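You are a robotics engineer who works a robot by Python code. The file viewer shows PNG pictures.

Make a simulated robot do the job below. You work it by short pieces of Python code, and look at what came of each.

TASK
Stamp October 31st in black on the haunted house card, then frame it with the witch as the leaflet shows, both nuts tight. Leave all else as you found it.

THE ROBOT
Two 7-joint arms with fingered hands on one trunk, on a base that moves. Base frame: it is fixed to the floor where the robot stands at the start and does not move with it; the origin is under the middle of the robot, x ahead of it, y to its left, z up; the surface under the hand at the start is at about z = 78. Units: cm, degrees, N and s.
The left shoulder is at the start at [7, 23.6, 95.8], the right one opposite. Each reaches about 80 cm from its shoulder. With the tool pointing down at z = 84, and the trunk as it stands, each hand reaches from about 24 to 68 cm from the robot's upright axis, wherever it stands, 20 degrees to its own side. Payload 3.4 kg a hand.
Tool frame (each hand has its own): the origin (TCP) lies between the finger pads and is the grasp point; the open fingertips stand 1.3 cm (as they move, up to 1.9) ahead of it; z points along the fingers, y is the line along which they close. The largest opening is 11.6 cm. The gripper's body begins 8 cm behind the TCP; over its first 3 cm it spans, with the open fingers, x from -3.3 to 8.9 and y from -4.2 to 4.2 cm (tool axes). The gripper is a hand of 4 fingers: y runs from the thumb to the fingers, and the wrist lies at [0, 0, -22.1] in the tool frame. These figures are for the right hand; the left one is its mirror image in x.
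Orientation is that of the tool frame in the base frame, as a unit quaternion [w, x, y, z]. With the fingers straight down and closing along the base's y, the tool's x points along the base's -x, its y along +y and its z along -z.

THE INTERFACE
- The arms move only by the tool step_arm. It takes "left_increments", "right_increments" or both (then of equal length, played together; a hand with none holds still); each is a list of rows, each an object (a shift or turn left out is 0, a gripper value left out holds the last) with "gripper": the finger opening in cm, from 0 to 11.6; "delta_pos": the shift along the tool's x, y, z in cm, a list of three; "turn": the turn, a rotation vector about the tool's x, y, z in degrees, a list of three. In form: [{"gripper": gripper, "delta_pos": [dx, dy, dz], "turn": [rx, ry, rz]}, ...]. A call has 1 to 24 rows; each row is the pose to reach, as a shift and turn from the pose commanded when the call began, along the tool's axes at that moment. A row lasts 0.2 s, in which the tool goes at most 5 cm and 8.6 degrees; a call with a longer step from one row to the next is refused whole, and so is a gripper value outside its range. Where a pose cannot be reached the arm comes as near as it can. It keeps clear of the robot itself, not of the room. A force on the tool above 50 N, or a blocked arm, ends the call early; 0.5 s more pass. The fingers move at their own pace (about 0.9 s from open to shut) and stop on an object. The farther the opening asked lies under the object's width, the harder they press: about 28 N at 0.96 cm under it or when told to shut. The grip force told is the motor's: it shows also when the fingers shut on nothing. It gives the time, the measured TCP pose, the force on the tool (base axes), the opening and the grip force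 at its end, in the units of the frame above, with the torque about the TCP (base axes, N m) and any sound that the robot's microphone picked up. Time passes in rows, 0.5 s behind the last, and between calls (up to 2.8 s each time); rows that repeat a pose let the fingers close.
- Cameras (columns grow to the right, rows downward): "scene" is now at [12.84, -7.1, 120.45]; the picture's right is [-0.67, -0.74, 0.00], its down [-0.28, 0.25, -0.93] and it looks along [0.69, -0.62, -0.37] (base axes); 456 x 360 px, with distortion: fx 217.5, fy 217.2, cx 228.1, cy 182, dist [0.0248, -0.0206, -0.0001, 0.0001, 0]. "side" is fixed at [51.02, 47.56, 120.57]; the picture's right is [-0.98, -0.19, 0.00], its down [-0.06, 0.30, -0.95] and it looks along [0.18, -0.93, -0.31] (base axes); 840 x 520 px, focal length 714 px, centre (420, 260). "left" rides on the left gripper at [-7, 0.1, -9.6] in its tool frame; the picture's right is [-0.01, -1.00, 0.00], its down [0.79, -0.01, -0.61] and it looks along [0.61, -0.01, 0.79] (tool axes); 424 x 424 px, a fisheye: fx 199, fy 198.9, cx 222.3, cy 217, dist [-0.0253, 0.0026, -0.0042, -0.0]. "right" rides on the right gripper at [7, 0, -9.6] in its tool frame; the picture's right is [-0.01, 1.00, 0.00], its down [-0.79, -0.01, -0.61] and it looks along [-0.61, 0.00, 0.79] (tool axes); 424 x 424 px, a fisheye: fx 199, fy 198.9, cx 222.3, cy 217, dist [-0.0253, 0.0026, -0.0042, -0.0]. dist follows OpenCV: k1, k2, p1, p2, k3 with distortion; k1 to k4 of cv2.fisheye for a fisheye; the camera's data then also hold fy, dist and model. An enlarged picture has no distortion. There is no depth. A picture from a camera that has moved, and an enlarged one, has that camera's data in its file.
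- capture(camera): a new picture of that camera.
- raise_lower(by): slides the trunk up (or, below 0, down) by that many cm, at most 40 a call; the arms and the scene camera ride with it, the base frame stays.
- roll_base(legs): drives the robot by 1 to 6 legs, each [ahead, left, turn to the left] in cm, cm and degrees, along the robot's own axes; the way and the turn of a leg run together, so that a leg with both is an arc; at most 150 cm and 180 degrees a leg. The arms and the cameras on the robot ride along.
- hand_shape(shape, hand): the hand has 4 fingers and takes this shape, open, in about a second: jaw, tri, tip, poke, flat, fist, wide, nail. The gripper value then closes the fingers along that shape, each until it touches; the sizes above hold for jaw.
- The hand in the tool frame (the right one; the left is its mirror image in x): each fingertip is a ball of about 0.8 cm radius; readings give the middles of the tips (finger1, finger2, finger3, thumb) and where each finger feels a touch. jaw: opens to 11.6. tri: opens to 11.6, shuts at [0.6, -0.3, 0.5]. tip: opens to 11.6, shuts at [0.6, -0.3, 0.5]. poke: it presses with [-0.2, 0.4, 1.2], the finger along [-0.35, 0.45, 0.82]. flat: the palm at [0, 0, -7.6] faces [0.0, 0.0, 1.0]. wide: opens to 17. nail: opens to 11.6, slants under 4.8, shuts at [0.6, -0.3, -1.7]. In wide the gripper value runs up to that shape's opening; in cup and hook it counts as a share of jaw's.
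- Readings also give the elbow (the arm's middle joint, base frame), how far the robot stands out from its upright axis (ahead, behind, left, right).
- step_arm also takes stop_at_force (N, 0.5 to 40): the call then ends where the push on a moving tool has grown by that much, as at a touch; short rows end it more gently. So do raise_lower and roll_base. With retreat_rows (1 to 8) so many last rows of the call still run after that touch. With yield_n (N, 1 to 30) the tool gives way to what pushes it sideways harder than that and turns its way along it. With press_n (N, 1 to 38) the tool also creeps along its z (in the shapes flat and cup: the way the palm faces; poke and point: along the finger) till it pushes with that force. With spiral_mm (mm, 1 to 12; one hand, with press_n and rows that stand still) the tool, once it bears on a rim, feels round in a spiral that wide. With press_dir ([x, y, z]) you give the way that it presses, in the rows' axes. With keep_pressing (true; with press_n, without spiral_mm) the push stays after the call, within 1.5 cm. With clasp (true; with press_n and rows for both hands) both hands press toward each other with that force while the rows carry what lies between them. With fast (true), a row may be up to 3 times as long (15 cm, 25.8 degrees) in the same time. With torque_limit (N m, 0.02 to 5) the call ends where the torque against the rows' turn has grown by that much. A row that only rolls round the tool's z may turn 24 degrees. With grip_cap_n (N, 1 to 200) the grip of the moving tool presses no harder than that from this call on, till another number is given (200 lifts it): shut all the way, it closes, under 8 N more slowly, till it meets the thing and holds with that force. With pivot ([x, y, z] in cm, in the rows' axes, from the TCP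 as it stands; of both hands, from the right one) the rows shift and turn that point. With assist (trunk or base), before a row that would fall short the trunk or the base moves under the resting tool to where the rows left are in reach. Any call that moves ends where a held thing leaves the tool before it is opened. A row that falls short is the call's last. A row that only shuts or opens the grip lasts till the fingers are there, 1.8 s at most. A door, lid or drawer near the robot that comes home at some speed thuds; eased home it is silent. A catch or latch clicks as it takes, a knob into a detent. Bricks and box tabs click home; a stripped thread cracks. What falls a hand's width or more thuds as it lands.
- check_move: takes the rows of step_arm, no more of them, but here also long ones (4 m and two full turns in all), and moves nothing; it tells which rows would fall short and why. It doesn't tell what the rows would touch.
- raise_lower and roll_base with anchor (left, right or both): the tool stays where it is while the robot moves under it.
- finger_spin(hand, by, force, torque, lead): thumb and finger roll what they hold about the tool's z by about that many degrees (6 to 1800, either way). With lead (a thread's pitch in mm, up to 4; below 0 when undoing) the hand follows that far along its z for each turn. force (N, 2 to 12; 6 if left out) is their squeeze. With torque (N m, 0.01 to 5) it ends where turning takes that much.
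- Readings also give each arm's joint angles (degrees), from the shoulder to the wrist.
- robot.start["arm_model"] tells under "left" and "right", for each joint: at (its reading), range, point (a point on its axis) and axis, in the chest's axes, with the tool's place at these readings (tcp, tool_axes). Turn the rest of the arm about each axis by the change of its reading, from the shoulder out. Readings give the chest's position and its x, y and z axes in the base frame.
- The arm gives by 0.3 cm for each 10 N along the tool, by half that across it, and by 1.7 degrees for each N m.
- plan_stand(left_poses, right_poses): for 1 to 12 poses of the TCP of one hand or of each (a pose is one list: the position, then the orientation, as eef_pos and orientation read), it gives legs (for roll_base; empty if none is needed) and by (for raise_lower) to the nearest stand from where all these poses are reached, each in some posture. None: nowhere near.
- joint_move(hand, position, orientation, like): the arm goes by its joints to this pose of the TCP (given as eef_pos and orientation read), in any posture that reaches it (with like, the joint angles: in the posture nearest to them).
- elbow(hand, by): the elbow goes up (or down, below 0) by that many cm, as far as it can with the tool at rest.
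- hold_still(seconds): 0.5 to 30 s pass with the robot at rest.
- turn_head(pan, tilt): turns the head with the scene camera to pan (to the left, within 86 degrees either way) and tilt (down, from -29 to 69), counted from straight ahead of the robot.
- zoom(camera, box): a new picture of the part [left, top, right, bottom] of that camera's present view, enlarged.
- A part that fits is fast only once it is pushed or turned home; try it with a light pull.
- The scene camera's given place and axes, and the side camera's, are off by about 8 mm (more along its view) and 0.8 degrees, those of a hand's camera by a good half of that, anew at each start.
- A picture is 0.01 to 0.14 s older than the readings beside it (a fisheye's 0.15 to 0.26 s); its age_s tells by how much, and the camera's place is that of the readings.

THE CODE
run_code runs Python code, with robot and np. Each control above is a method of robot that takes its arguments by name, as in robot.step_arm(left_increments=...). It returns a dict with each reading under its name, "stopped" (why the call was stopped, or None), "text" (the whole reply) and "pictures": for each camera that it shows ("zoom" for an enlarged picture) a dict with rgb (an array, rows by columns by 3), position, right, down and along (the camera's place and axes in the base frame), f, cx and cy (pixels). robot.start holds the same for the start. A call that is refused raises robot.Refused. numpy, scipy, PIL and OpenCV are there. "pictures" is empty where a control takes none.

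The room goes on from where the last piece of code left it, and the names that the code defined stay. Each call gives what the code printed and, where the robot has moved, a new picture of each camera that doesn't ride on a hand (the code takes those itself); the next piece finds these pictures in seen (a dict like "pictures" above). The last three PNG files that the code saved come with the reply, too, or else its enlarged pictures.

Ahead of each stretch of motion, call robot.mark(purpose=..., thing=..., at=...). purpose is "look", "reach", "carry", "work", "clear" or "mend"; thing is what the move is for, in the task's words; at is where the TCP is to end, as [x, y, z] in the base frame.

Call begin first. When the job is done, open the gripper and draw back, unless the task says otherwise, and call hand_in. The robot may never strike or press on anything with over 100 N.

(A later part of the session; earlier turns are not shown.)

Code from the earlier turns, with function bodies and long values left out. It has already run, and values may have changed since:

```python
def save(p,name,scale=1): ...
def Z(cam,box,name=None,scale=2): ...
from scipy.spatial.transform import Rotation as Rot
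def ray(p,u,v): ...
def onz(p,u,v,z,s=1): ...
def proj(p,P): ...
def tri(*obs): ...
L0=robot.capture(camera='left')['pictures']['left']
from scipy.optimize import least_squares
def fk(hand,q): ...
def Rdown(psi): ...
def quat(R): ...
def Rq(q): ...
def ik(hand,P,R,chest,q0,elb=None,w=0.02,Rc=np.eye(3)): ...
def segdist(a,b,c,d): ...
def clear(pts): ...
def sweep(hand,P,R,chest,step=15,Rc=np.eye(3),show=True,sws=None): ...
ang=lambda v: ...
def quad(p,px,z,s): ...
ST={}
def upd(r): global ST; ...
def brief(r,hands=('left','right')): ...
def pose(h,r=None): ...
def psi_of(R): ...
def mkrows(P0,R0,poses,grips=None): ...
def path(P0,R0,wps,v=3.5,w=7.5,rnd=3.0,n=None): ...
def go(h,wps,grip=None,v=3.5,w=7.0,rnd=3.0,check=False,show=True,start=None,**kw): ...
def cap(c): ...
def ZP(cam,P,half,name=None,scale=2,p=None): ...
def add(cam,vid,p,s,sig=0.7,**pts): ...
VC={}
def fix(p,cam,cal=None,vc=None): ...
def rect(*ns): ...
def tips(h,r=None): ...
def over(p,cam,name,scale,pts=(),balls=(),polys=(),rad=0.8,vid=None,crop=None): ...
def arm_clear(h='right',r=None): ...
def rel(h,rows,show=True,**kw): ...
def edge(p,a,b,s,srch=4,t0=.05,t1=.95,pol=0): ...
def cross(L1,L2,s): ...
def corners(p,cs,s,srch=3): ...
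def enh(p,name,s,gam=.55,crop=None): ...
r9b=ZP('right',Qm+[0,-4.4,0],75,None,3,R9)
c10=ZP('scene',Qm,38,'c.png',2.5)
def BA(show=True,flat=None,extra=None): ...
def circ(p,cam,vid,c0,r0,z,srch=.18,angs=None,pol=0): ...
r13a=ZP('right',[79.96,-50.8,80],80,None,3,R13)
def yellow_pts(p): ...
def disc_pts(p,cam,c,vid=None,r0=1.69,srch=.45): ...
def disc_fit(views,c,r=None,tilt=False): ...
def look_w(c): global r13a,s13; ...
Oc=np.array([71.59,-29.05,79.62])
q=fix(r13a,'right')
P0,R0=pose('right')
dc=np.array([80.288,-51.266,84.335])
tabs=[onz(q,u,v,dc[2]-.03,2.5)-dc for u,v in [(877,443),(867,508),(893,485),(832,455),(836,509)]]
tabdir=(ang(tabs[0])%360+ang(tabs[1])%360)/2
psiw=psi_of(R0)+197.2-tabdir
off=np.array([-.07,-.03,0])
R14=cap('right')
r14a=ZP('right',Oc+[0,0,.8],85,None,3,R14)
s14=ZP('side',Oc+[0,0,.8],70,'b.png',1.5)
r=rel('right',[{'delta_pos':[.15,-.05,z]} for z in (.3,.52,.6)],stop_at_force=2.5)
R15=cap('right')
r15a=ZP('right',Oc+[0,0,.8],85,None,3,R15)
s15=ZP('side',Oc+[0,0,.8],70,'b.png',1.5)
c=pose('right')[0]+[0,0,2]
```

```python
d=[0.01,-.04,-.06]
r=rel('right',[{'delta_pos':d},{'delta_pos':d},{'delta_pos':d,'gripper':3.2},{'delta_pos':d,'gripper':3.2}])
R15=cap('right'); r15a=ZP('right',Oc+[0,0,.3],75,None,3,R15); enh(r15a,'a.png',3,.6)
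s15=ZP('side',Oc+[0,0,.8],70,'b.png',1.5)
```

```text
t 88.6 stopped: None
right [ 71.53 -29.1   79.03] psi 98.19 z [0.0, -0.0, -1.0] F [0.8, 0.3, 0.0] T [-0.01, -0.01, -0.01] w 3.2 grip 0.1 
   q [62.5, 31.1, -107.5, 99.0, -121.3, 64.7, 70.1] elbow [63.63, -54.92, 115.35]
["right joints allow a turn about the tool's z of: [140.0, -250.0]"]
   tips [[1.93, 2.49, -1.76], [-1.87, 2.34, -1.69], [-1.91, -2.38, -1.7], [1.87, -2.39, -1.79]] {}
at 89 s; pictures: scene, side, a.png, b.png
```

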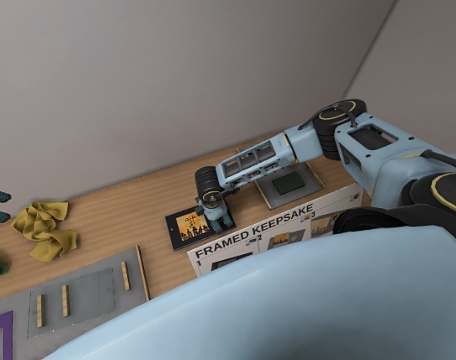

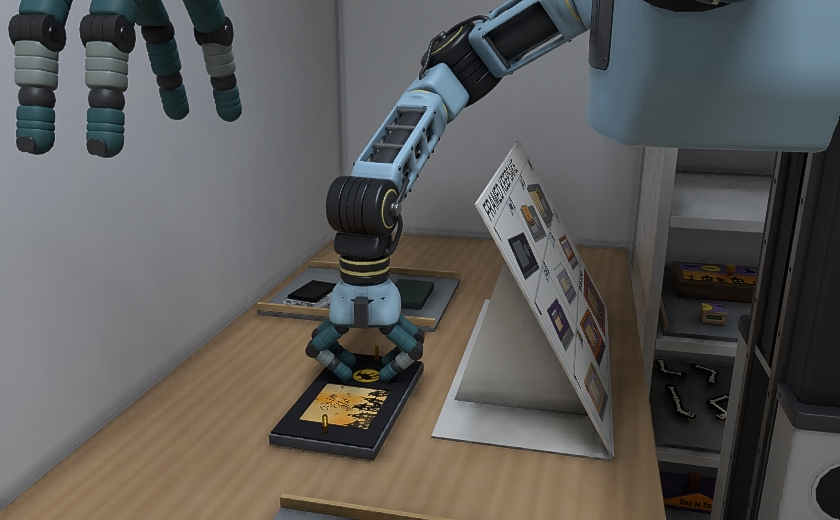

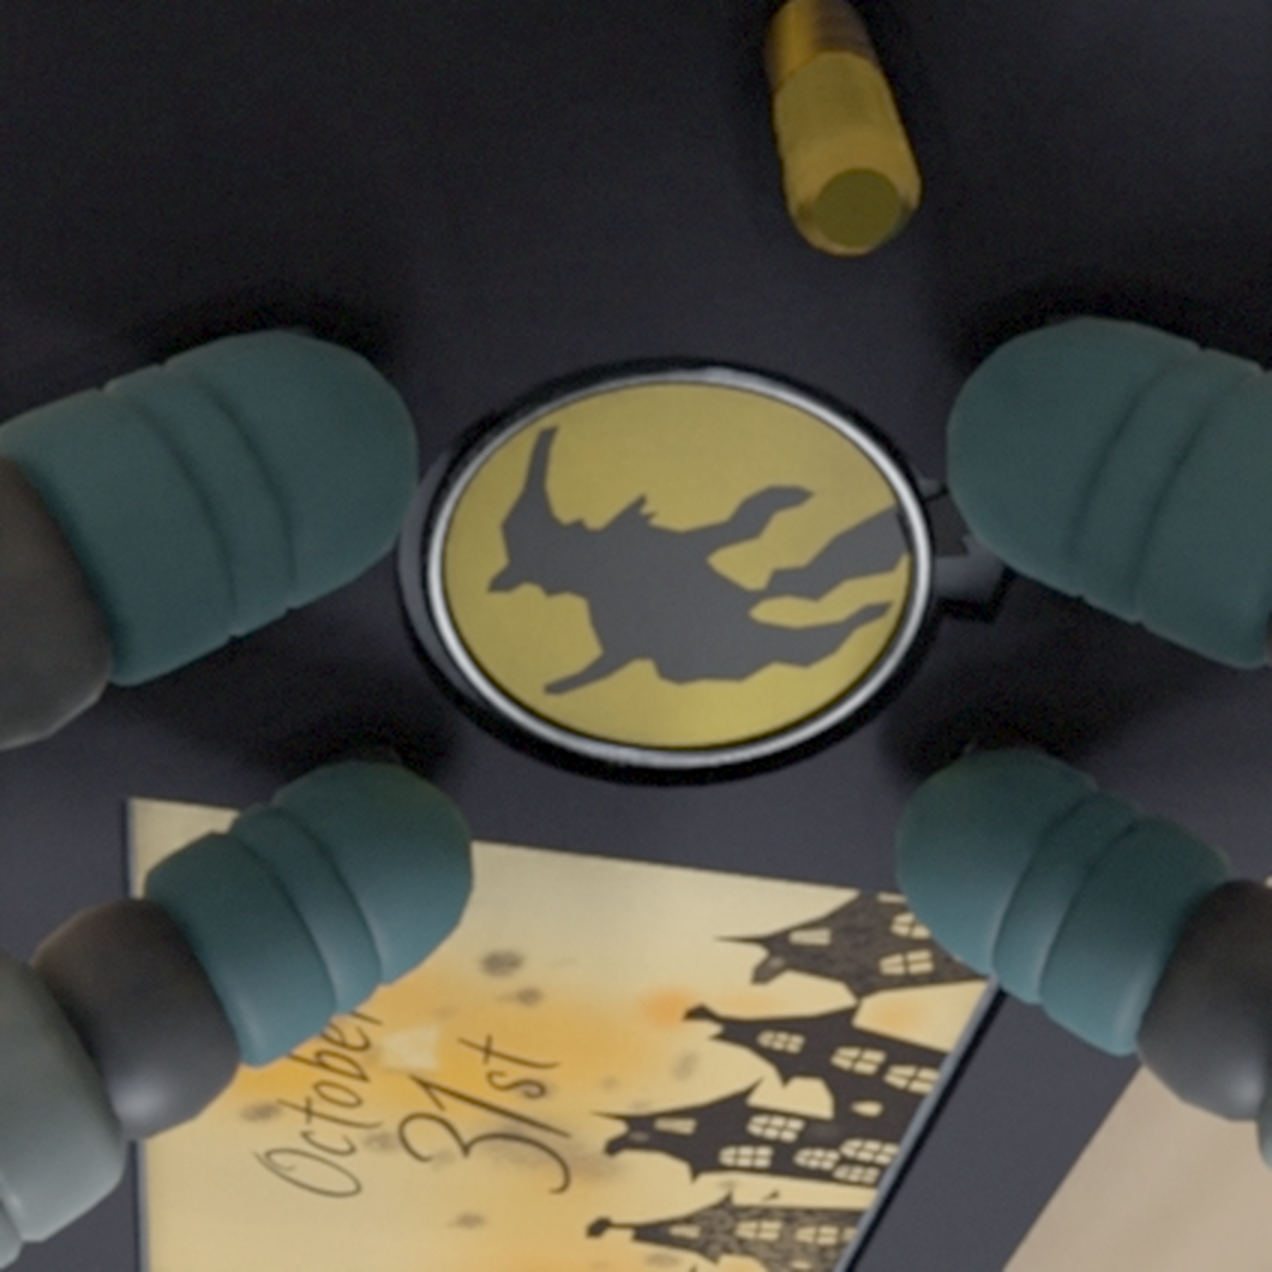

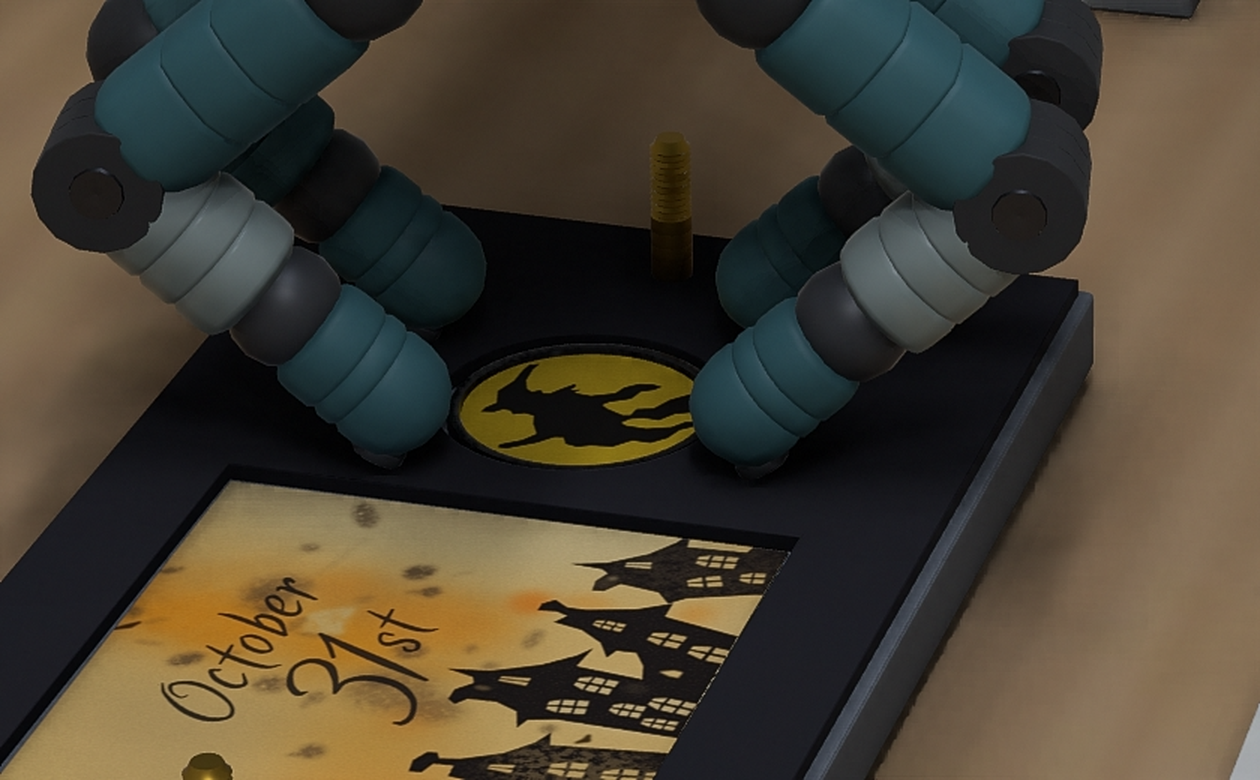

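```python
print(disc_fit([(r15a,'right',None),(s15,'side','S')],[71.55,-29.1,79.52],r=1.694,tilt=True),disc_fit([(s15,'side','S')],[71.55,-29.1,79.52],r=1.694,tilt=True))
L2=cap('left')
l2m=ZP('left',[61,37,80],45,'a.png',3,L2)
l2g=ZP('left',[65,14,80],60,'b.png',3,L2)
l2f=ZP('left',[49,18,80],50,'c.png',3,L2)
```

```text
([71.548, -29.15, 79.473, 1.69, 0.018, -0.008], 0.014) ([71.529, -28.855, 79.621, 1.69, 0.002, -0.016], 0.006)
at 89 s; pictures: a.png, b.png, c.png
```

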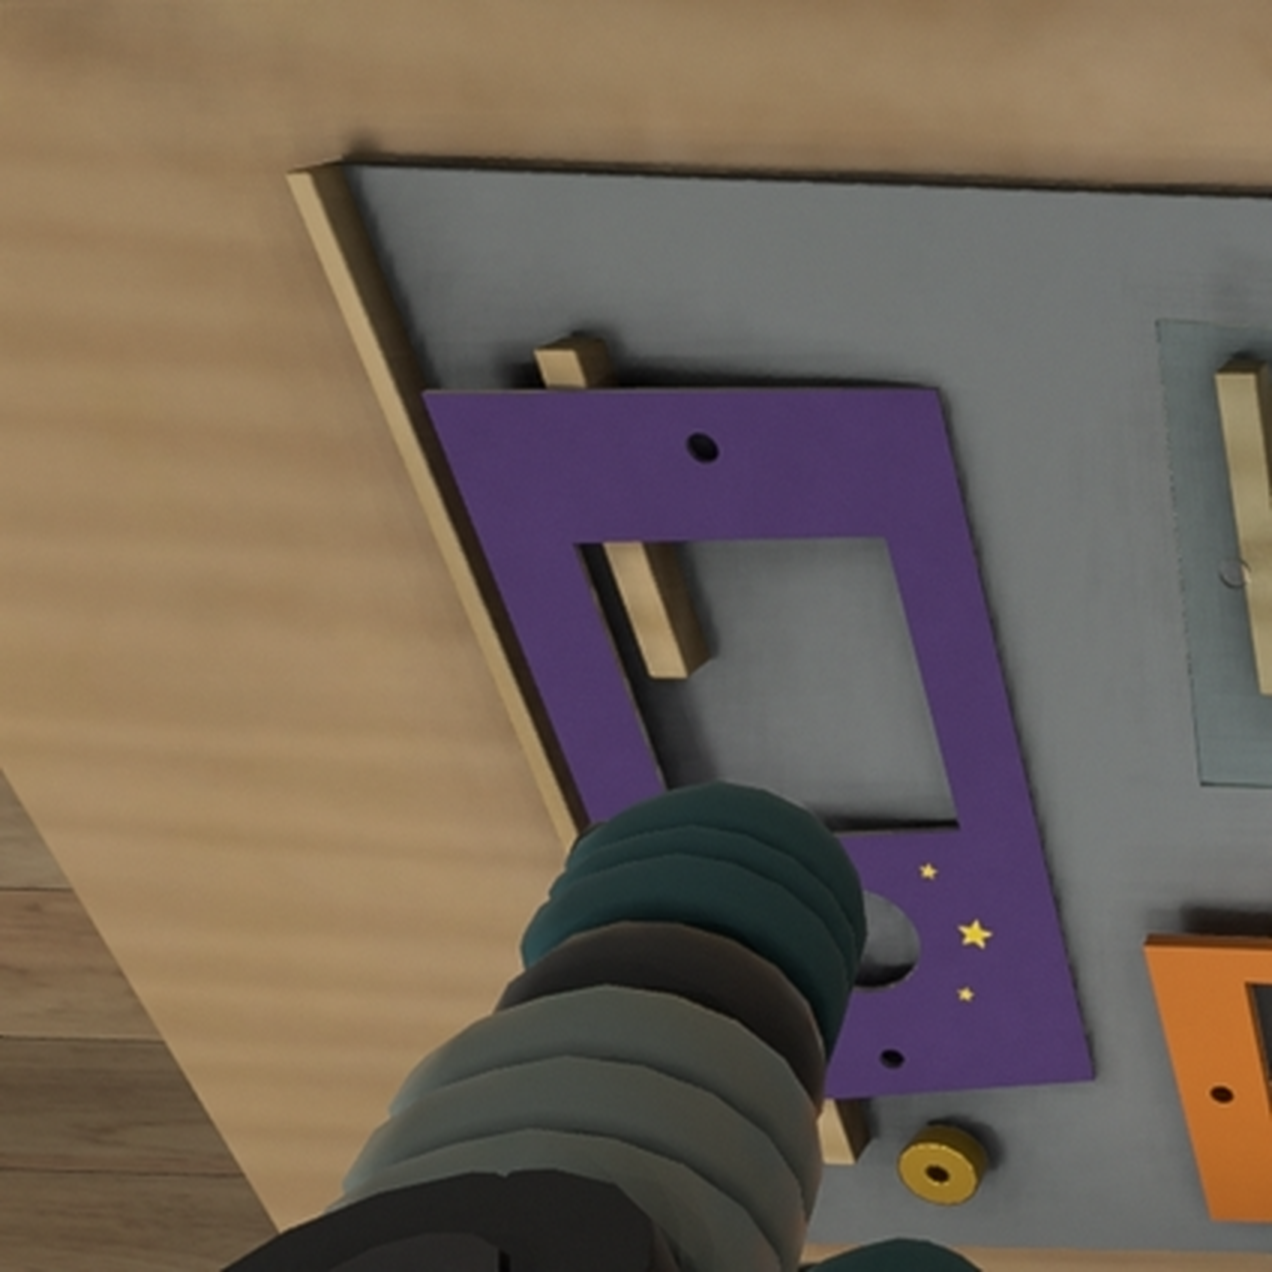

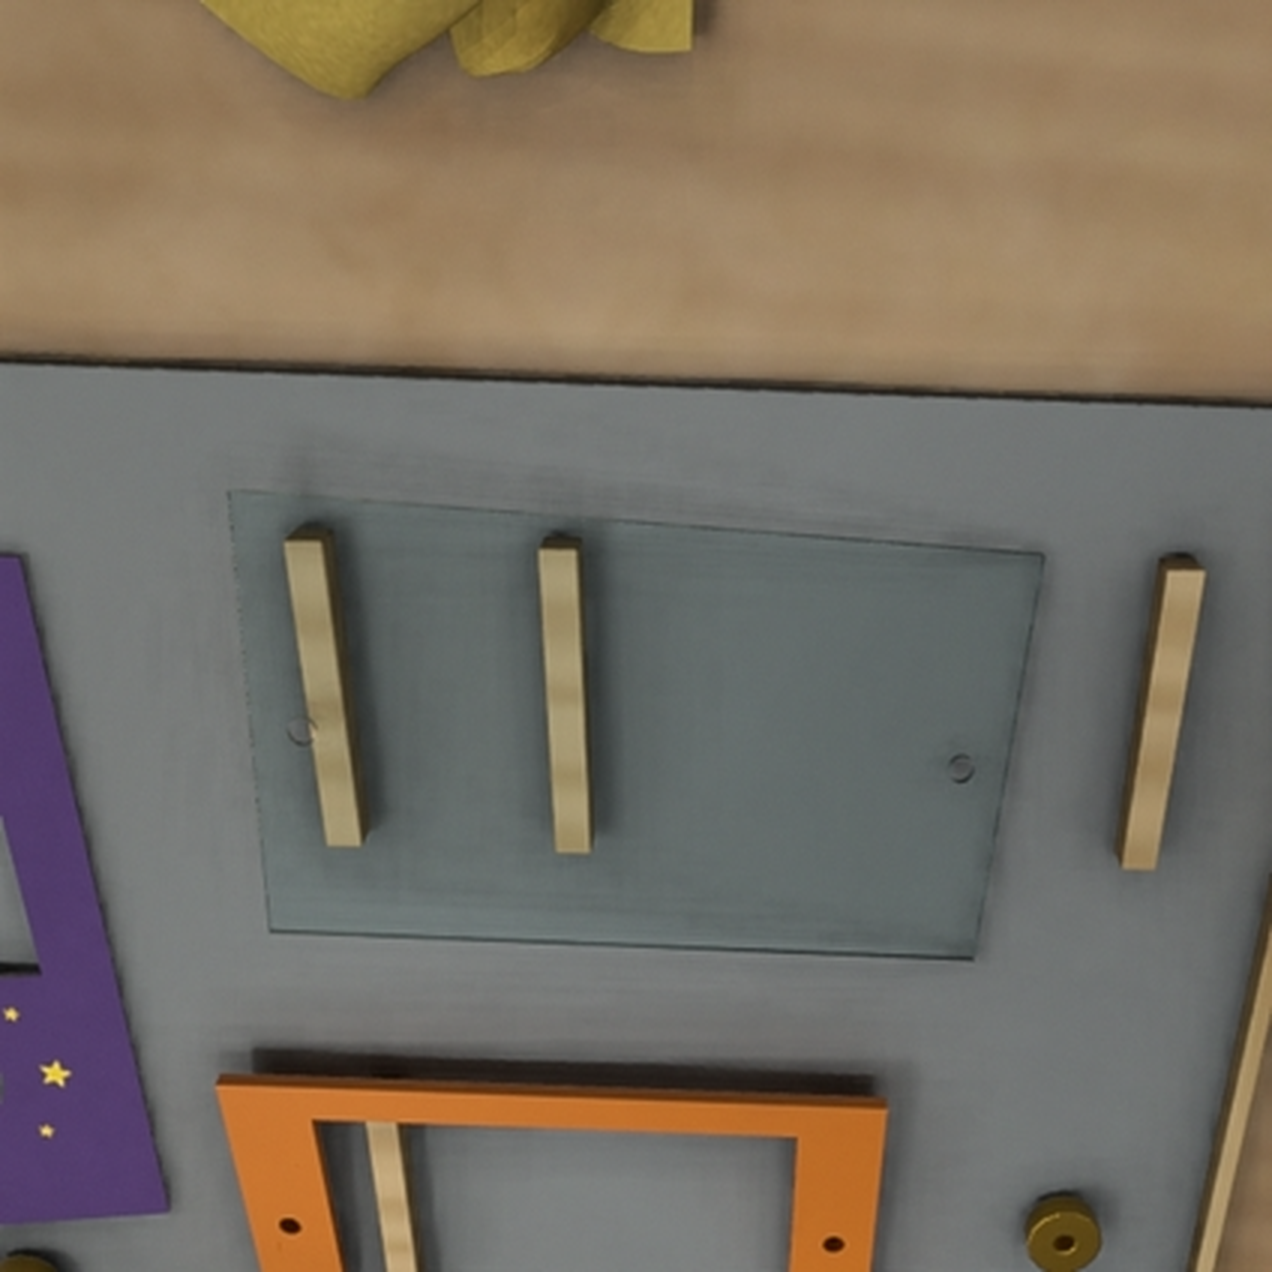

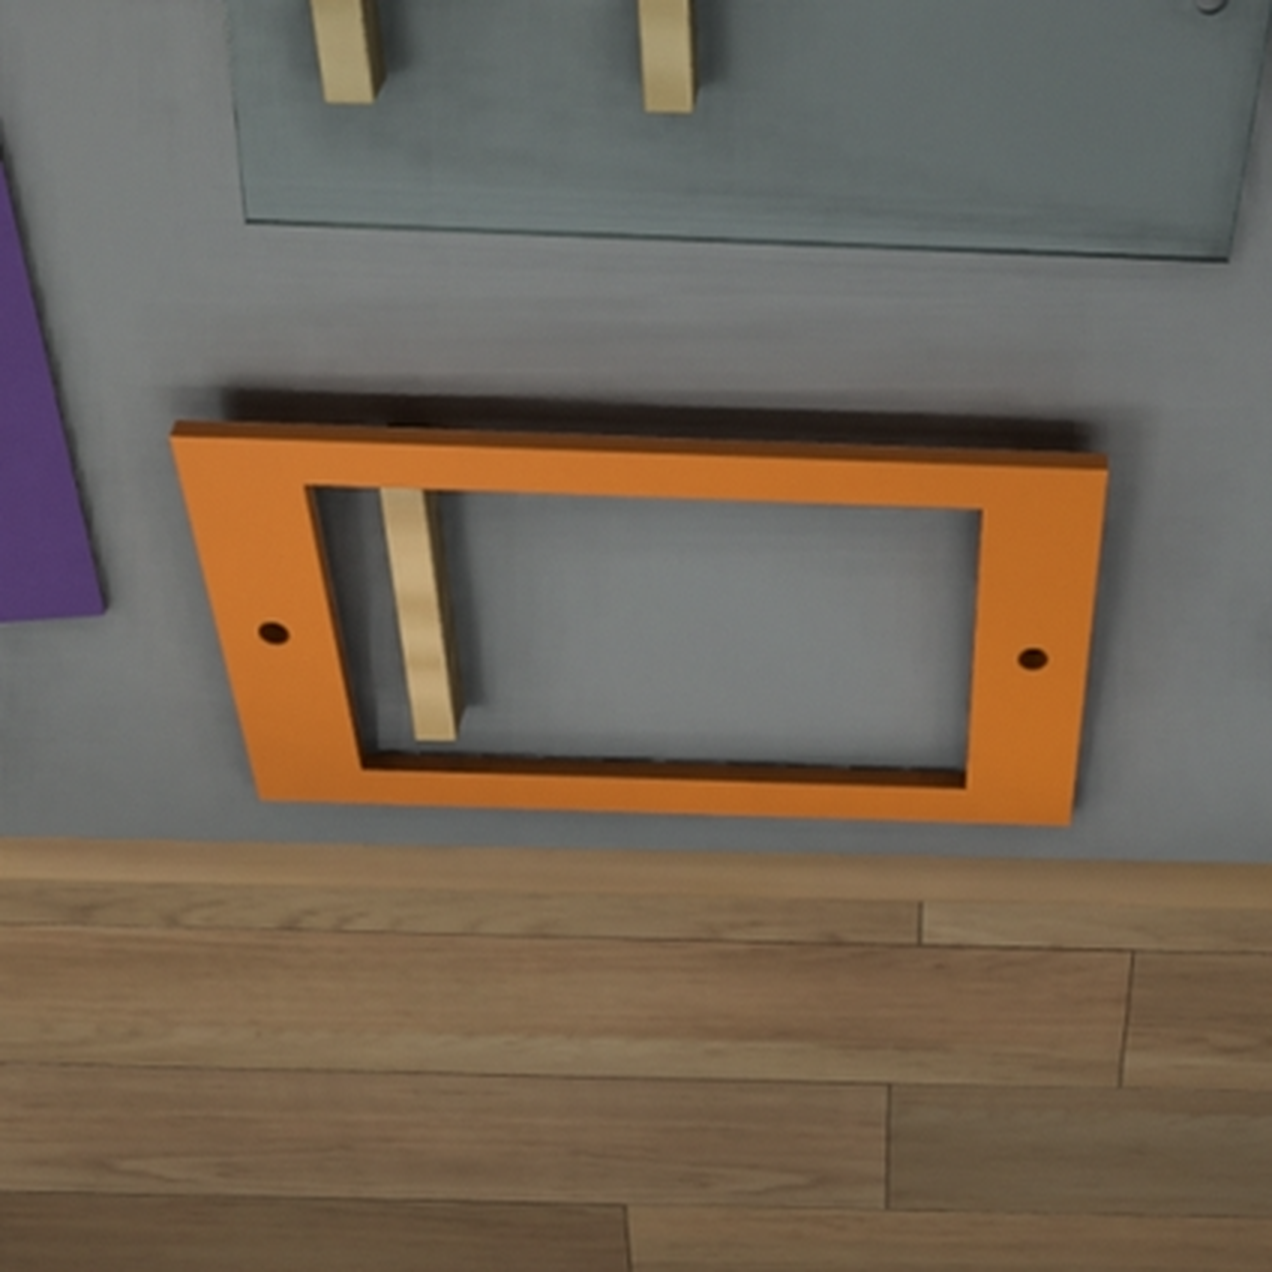

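```python
add('left','L2',l2m,3,.7,MA=(423,391),MB=(938,390),M1=(1095,1078),MH1=(702,448),MH2=(892,1058),MW1=(574,543),MW2=(887,538),MW3=(960,828),N2=(938,1174))
add('left','L2',l2g,3,.7,G4=(229,490),G1=(1045,555),G2=(973,957),G3=(271,930),GH1=(961,768),GH2=(303,731),N1=(1064,1241),M1=(170,1212))
add('left','L2',l2f,3,.7,F4=(171,435),F1=(1107,469),F2=(1072,824),F3=(260,800),FH1=(1032,658),FH2=(274,633))
add('left','L0',L0,2,.6,MH2=(92,292),MW3=(104,229))
BA(show='MGFN')
def fitplate(obs,model,x0,floor=None):
    """obs: (picture already corrected, name, u, v, scale); model: name -> point in the plate's frame"""
    def f(x):
        R=Rot.from_euler('xyz',x[3:],degrees=True).as_matrix(); e=[]
        for q,n,u,v,s in obs: e.append(proj(q,x[:3]+R@np.array(model[n]))[0]-[(u+.5)/s-.5,(v+.5)/s-.5])
        if floor:
            for n in floor[0]: e.append([((x[:3]+R@np.array(model[n]))[2]-floor[1])/.04])
        return np.concatenate(e)
    s=least_squares(f,x0,loss='soft_l1',f_scale=1.5); return s.x,round(float(np.sqrt(np.mean(s.fun**2))),2)
HW,HL,HS=5.71,10.19,8.9
MAT=dict(MA=(-HW,HL,0),MB=(HW,HL,0),M1=(HW,-HL,0),MD=(-HW,-HL,0),MH1=(0,HS,0),MH2=(0,-HS,0))
qm=fix(l2m,'left',vc=VC['L2'])
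xm,e=fitplate([(qm,'MA',423,391,3),(qm,'MB',938,390,3),(qm,'M1',1095,1078,3),(qm,'MH1',702,448,3),(qm,'MH2',892,1058,3)],MAT,[60,37,79.8,0,8,-90.],floor=(['MB','M1'],78.97)); print(xm,e)
def onplane(q,u,v,s,x):
    R=Rot.from_euler('xyz',x[3:],degrees=True).as_matrix(); o,d=ray(q,(u+.5)/s-.5,(v+.5)/s-.5); X=o+d*((x[:3]-o)@R[:,2])/(d@R[:,2]); return R.T@(X-x[:3])
print([onplane(qm,u,v,3,xm) for u,v in [(574,543),(887,538),(960,828)]])
print('bars',[onz(qm,u,v,80.0,3) for u,v in [(534,349),(578,349),(651,678),(688,678),(857,1164)]],'rim',[onz(qm,u,v,80.0,3) for u,v in [(312,174),(575,830)]],'nut',onz(qm,938,1174,79.8,3))
ch=np.array(ST['chest position'])
for n,P,psi in [('hover',[56,36,95],90),('mat',[54,40,80.5],90),('base',[73,-30,81],176),('base',[73,-30,81],-4)]:
    print(n); sweep('left',P,Rdown(psi),ch,15);
```

```text
rms 0.6 side [ 0.19 -0.03 -0.58 -0.29  0.32 -0.1 ] scene [ 0.23  0.55 -1.13  0.24 -0.16 -0.3 ] right [-0.15 -0.14  0.29 -0.31 -0.16  0.2 ] left [ 0.18  0.12 -0.33  0.27 -0.23  0.04]
  off S H4 [-3.83 -1.46]
  off L0 MW3 [ 1.34 -2.11]
F1 [54.45  7.79 80.84] +- [0.16 0.15 0.3 ]
F2 [43.45  8.32 79.66] +- [0.24 0.16 0.36]
F3 [43.93 28.94 79.15] +- [0.28 0.24 0.41]
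F4 [55.51 28.21 81.04] +- [0.21 0.22 0.37]
FH1 [48.92  9.41 80.23] +- [0.19 0.16 0.33]
FH2 [49.73 27.27 80.22] +- [0.24 0.22 0.38]
G1 [69.92  4.02 78.98] +- [0.12 0.14 0.29]
G2 [58.67  5.23 79.14] +- [0.15 0.15 0.3 ]
G3 [60.84 25.33 81.83] +- [0.18 0.2  0.35]
M1 [49.77 31.49 79.32] +- [0.25 0.24 0.41]
MH2 [51.14 37.15 80.23] +- [0.28 0.3  0.46]
MW3 [58.09 33.67 78.88] +- [0.29 0.33 0.57]
N1 [48.86  1.76 80.01] +- [0.19 0.15 0.34]
N2 [46.88 36.88 80.39] +- [0.29 0.29 0.44]
[ 60.06  36.85  80.13  -0.03  11.68 -92.27] 0.53
[array([-3.65,  6.69, -0.  ]), array([ 3.67,  6.62, -0.  ]), array([ 3.64, -1.51,  0.  ])]
bars [array([71.19, 39.82, 80.  ]), array([71.18, 38.77, 80.  ]), array([63.08, 40.11, 80.  ]), array([63.08, 39.12, 80.  ]), array([46.97, 39.61, 80.  ])] rim [array([74.87, 43.31, 80.  ]), array([58.69, 43.94, 80.  ])] nut [46.41 37.23 79.8 ]
hover
    30 [ 13. 127. -69. 116. -62.  33. -18.] 0.0 [ 40.  28. 142.] 37.1
    45 [ 35. 124. -80. 116. -77.  44. -11.] 0.0 [ 35.  29. 139.] 37.1
    60 [ 59. 123. -93. 116. -87.  56.  -9.] 0.0 [ 32.  29. 134.] 37.1
    75 [  82.  125. -106.  116.  -96.   68.   -9.] 0.0 [ 29.  29. 129.] 37.1
    90 [ 102.  130. -115.  116. -104.   80.  -11.] 0.0 [ 27.  27. 123.] 37.1
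    105 [ 120.  136. -120.  116. -113.   91.  -15.] 0.0 [ 27.  26. 117.] 37.1
    120 [ 134.  143. -123.  116. -122.  102.  -21.] 0.0 [ 29.  23. 112.] 37.1
    135 [ 140.  146. -123.  116. -126.  106.  -24.] 0.02 [ 30.  22. 110.] 37.1
mat
    30 [ 22. 100. -87.  90. -70.  26. -22.] 0.0 [ 42.  32. 129.] 37.1
    45 [  75.  104. -130.   90.  -85.   36.  -17.] 0.0 [ 38.  32. 127.] 37.1
    60 [ 100.  112. -143.   90.  -96.   46.  -17.] 0.0 [ 34.  31. 124.] 37.1
    75 [ 113.  121. -146.   91. -105.   55.  -20.] 0.03 [ 32.  29. 120.] 37.1
    90 [ 125.  130. -145.   90. -115.   66.  -24.] 0.0 [ 30.  27. 116.] 37.1
    105 [ 135.  139. -141.   90. -124.   74.  -29.] 0.0 [ 30.  24. 112.] 37.1
    120 [ 142.  146. -138.   90. -131.   81.  -34.] 0.0 [ 31.  22. 109.] 37.1
    135 [ 142.  146. -138.   90. -131.   81.  -34.] 0.02 [ 31.  22. 109.] 37.1
base
    30 [  82.  -22. -136.   62.  -74.   49.  167.] 0.01 [ 66.  -7. 122.] 13.6
    45 [  82.  -22. -136.   62.  -74.   49.  167.] 0.01 [ 66.  -7. 122.] 13.6
    60 [  80.  -20. -133.   62.  -78.   51.  167.] 0.0 [ 67.  -7. 122.] 13.5
    75 [  73.  -15. -122.   62.  -92.   59.  168.] 0.0 [ 67.  -5. 119.] 13.1
    90 [  66.  -12. -111.   62. -105.   66.  167.] 0.0 [ 66.  -3. 116.] 12.4
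    105 [  58.  -10. -100.   62. -117.   73.  164.] 0.0 [ 65.  -3. 113.] 11.5
    120 [  50.   -9.  -88.   62. -129.   79.  160.] 0.0 [ 63.  -2. 111.] 10.4
    135 [  42.  -10.  -77.   62. -141.   84.  155.] 0.0 [ 61.  -3. 109.] 9.1
base
    30 [  82.  -22. -136.   62.  -74.   49.  -13.] 0.01 [ 66.  -7. 122.] 13.6
    45 [  82.  -22. -136.   62.  -74.   49.  -13.] 0.01 [ 66.  -7. 122.] 13.6
    60 [  80.  -20. -133.   62.  -78.   51.  -13.] 0.0 [ 67.  -7. 122.] 13.5
    75 [  73.  -15. -122.   62.  -92.   59.  -12.] 0.0 [ 67.  -5. 119.] 13.1
    90 [  66.  -12. -111.   62. -105.   66.  -13.] 0.0 [ 66.  -3. 116.] 12.4
    105 [  58.  -10. -100.   62. -117.   73.  -16.] 0.0 [ 65.  -3. 113.] 11.5
    120 [  50.   -9.  -88.   62. -129.   79.  -20.] 0.0 [ 63.  -2. 111.] 10.4
    135 [  42.  -10.  -77.   62. -141.   84.  -25.] 0.0 [ 61.  -3. 109.] 9.1
at 89 s; pictures: none, as the robot has not moved
```

```python
from scipy.spatial.transform import Slerp
def path2(P0,R0,wps,v=3.5,w=7.5,rnd=3.0,n=None):
    Ps=np.array([P0]+[a[0] for a in wps],float); Rs=Rot.from_matrix([R0]+[a[1] for a in wps]); sl=Slerp(np.arange(len(Ps)),Rs)
    X=np.c_[Ps,np.arange(len(Ps))]
    L=[max(np.linalg.norm(Ps[i+1]-Ps[i]),np.degrees((Rs[i].inv()*Rs[i+1]).magnitude())*v/w,1e-6) for i in range(len(Ps)-1)]
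    pts=[X[0]]
    for i in range(1,len(X)-1):
        a,b,c=X[i-1],X[i],X[i+1]; A=b+(a-b)*min(rnd/L[i-1],.45); C=b+(c-b)*min(rnd/L[i],.45)
        for t in np.linspace(0,1,9): pts.append((1-t)**2*A+2*t*(1-t)*b+t*t*C)
    pts.append(X[-1]); pts=np.array(pts); RR=sl(np.clip(pts[:,3],0,len(Ps)-1))
    s=np.r_[0,np.cumsum(np.maximum(np.linalg.norm(np.diff(pts[:,:3],axis=0),axis=1),np.degrees((RR[:-1].inv()*RR[1:]).magnitude())*v/w)+1e-9)]
    if n is None: n=max(1,int(np.ceil(s[-1]/v))+(2 if s[-1]>v else 1))
    wt=np.ones(n)
    if n>=4: wt[0]=.55; wt[-1]=.35; wt[-2]=.75
    out=[]
    for uu in np.cumsum(wt)/wt.sum():
        x=np.array([np.interp(uu*s[-1],s,pts[:,j]) for j in range(4)]); out.append((x[:3],sl(min(x[3],len(Ps)-1)).as_matrix()))
    return out
def go2(h,wps,grip=None,v=3.5,w=7.0,rnd=3.0,check=False,**kw):
    P0,R0=pose(h); ps=path2(P0,R0,wps,v,w,rnd); assert len(ps)<=24,len(ps)
    rows=mkrows(P0,R0,ps,[grip]*len(ps))
    if check: print(len(rows),robot.check_move(**{h+'_increments':rows})['text']); return
    return rel(h,rows,**kw)
def plateR(x): return Rot.from_euler('xyz',x[3:],degrees=True).as_matrix()
Rm=plateR(xm)
# tool for the mat: z into the plate, y along the plate's length toward the round hole
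Rg=np.stack([np.cross(-Rm[:,1],-Rm[:,2]),-Rm[:,1],-Rm[:,2]],1); print(psi_of(Rg),Rg[:,2])
Pg=xm[:3]+Rm@np.array([0.75,-5.85,0]); Ph=Pg-Rg[:,2]*8.5; print(Pg,Ph)
PL,RL=pose('left'); PR,RR=pose('right')
pl=path2(PL,RL,[(Ph+[2,-2,7],Rg),(Ph,Rg)],3.8,7.5,4); n=len(pl)
pr=path2(PR,RR,[(PR+[0,0,6],RR),([78,-52,108],Rdown(98))],4,7,3,n=n)
rl=mkrows(PL,RL,pl,[9.6]*n); rr=mkrows(PR,RR,pr)
print(n,robot.check_move(left_increments=rl,right_increments=rr)['text'])
```

```text
87.73255821490596 [ 0.01  0.2  -0.98]
[54.19 36.35 79.98] [54.12 34.63 88.31]
17 every row is in reach
left fingertips at the last pose, as now bent (base frame): [[47.6, 36.9, 88.2], [47.5, 33.2, 87.5], [60.6, 32.6, 87.5], [60.8, 36.3, 88.2]]
right fingertips at the last pose, as now bent (base frame): [[76.0, -54.2, 109.5], [75.5, -50.5, 109.5], [80.2, -49.8, 109.5], [80.8, -53.5, 109.6]]
at 89 s; pictures: scene, side
```

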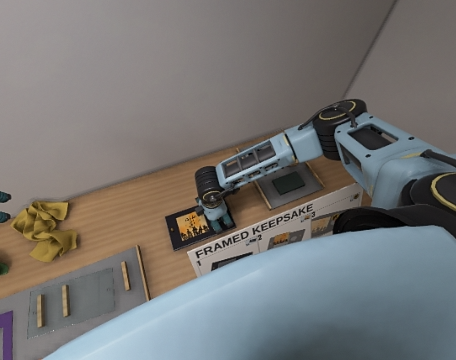

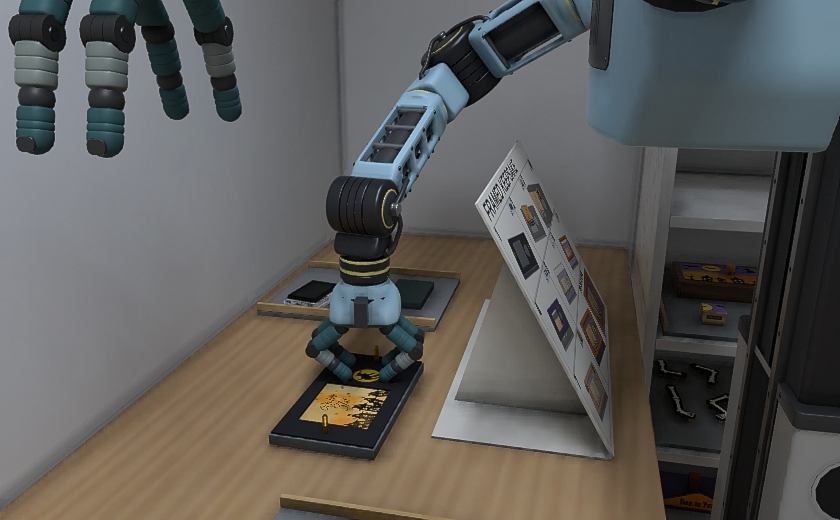

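```python
robot.mark(purpose='reach',thing='purple mat',at=[float(x) for x in Pg])
r=upd(robot.step_arm(left_increments=rl,right_increments=rr)); brief(r)
L3=cap('left'); save(L3,'c.png',2)
l3a=ZP('left',[57,37,80],125,None,3,L3); save(l3a,'a.png',3)
c3=ZP('scene',[72,-25,79.6],38,'b.png',2.5)
```

```text
t 92.6 stopped: None
left [54.16 34.76 88.28] psi 87.72 z [0.008, 0.201, -0.98] F [0.0, 1.3, -0.5] T [0.01, -0.01, 0.02] w 9.71 grip 0.1 
   q [95.5, 130.1, -127.9, 121.7, -125.5, 63.8, 2.2] elbow [26.98, 27.31, 124.26]
right [ 78.23 -52.   107.73] psi 98.19 z [-0.002, 0.001, -1.0] F [0.7, 0.0, -0.7] T [-0.03, -0.01, -0.01] w 3.23 grip 0.1 
   q [92.1, 73.1, -88.1, 111.3, -88.0, 93.4, 29.6] elbow [52.2, -68.23, 127.95]
["left joints allow a turn about the tool's z of: [190.0, -180.0]", "right joints allow a turn about the tool's z of: [140.0, -200.0]"]
at 93 s; pictures: scene, side, c.png, a.png, b.png
```

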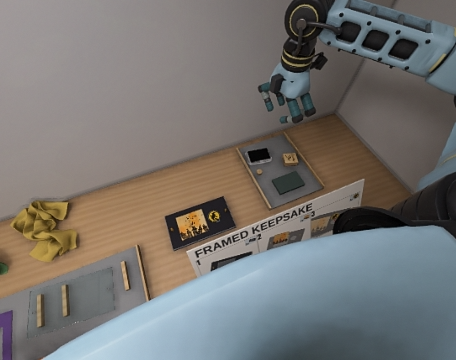

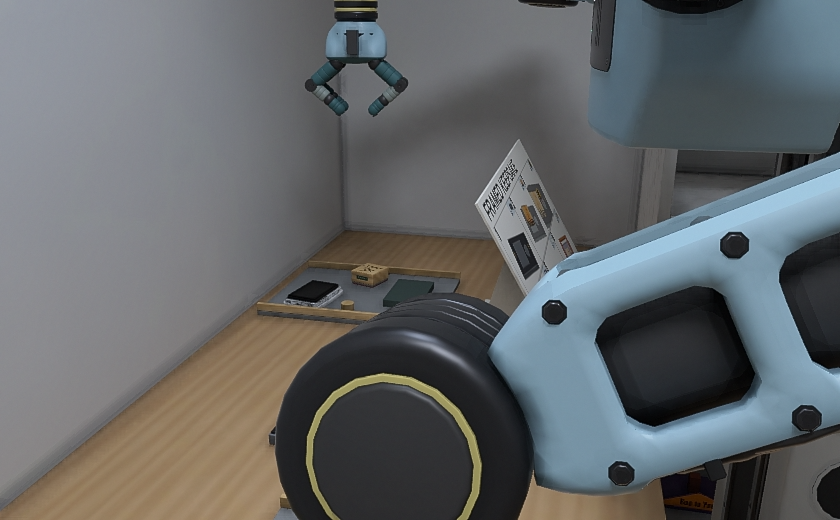

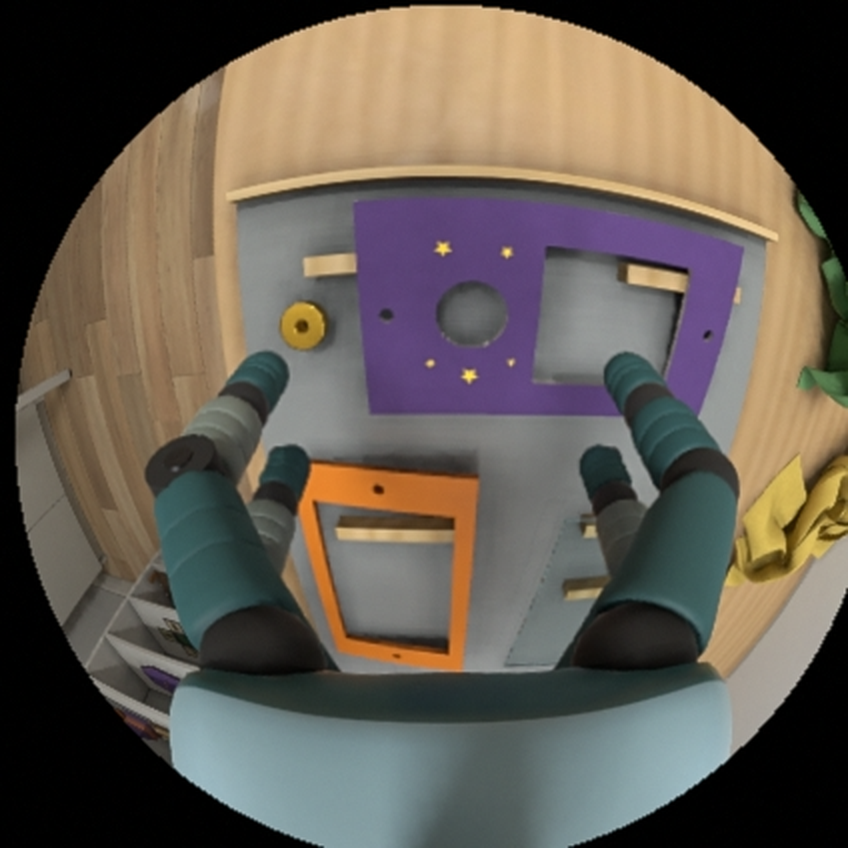

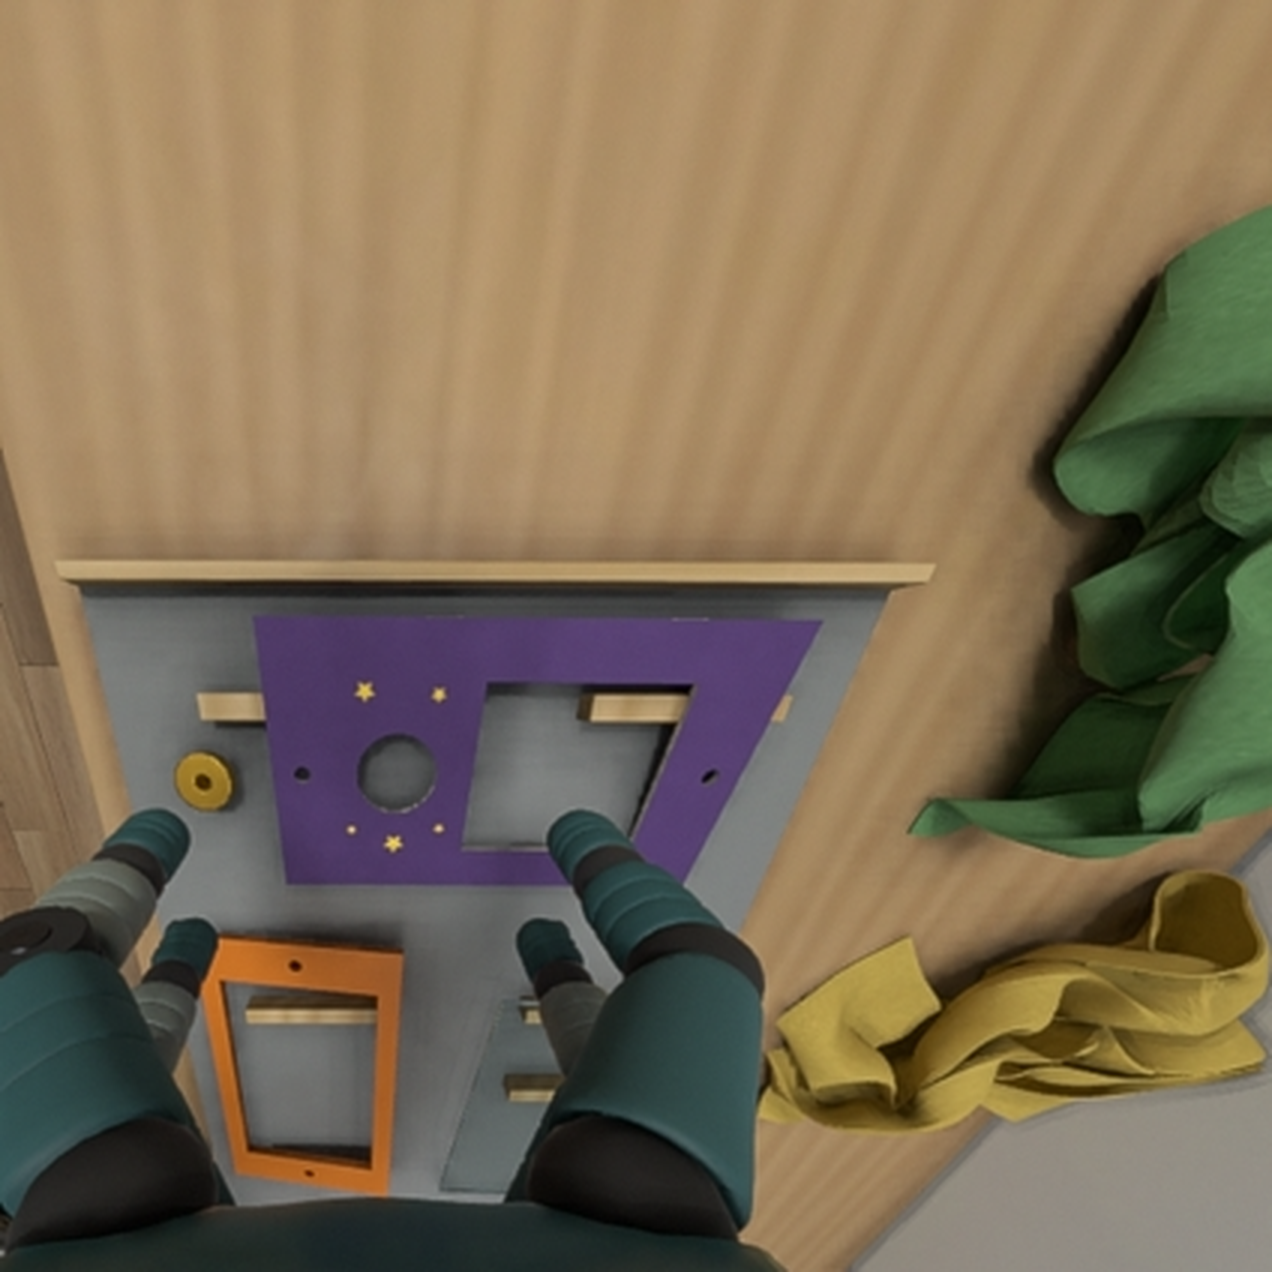

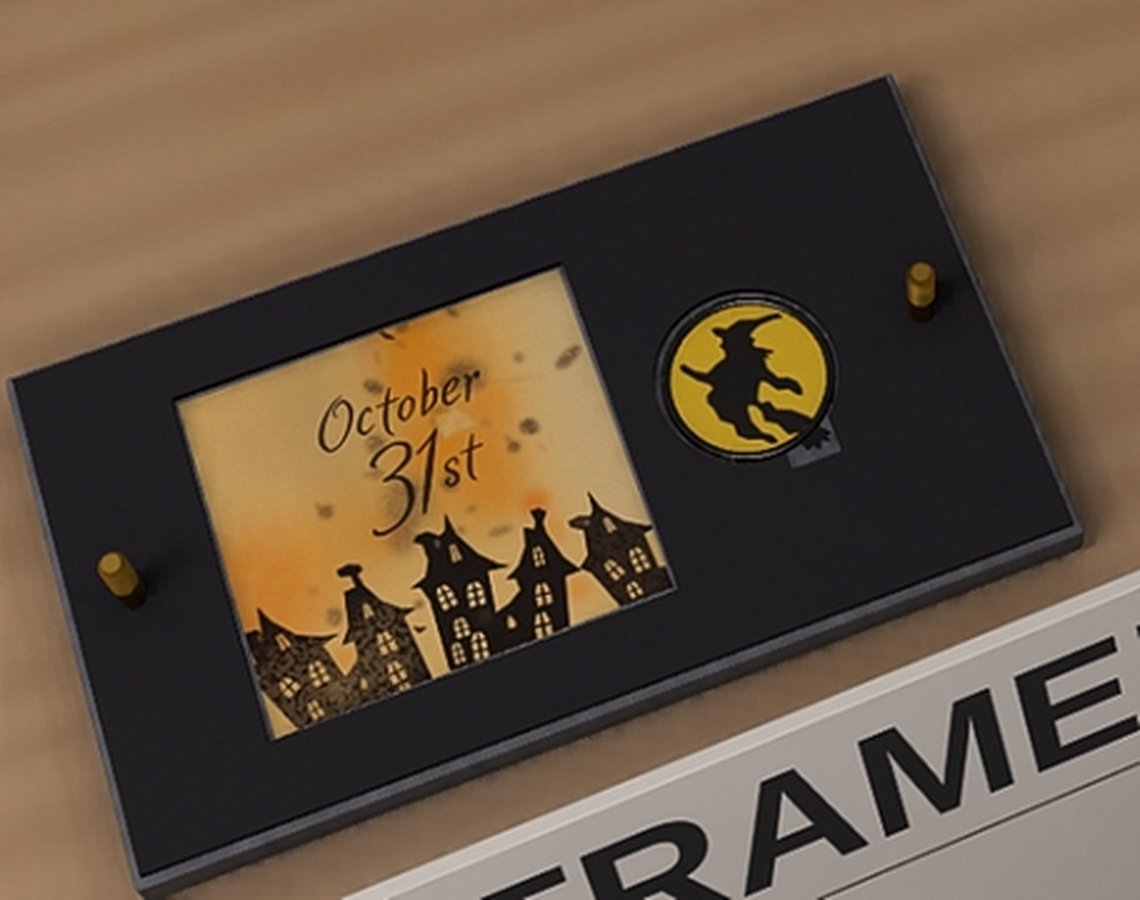

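```python
tl3=tips('left')
l3b=Z('left',[125,85,335,265]); over(l3b,'left','a.png',3,balls=tl3)
l3c=Z('left',[250,95,385,230]); save(l3c,'b.png',3)
l3d=Z('left',[140,222,300,345]); save(l3d,'c.png',3)
```

```text
at 93 s; pictures: a.png, b.png, c.png
```

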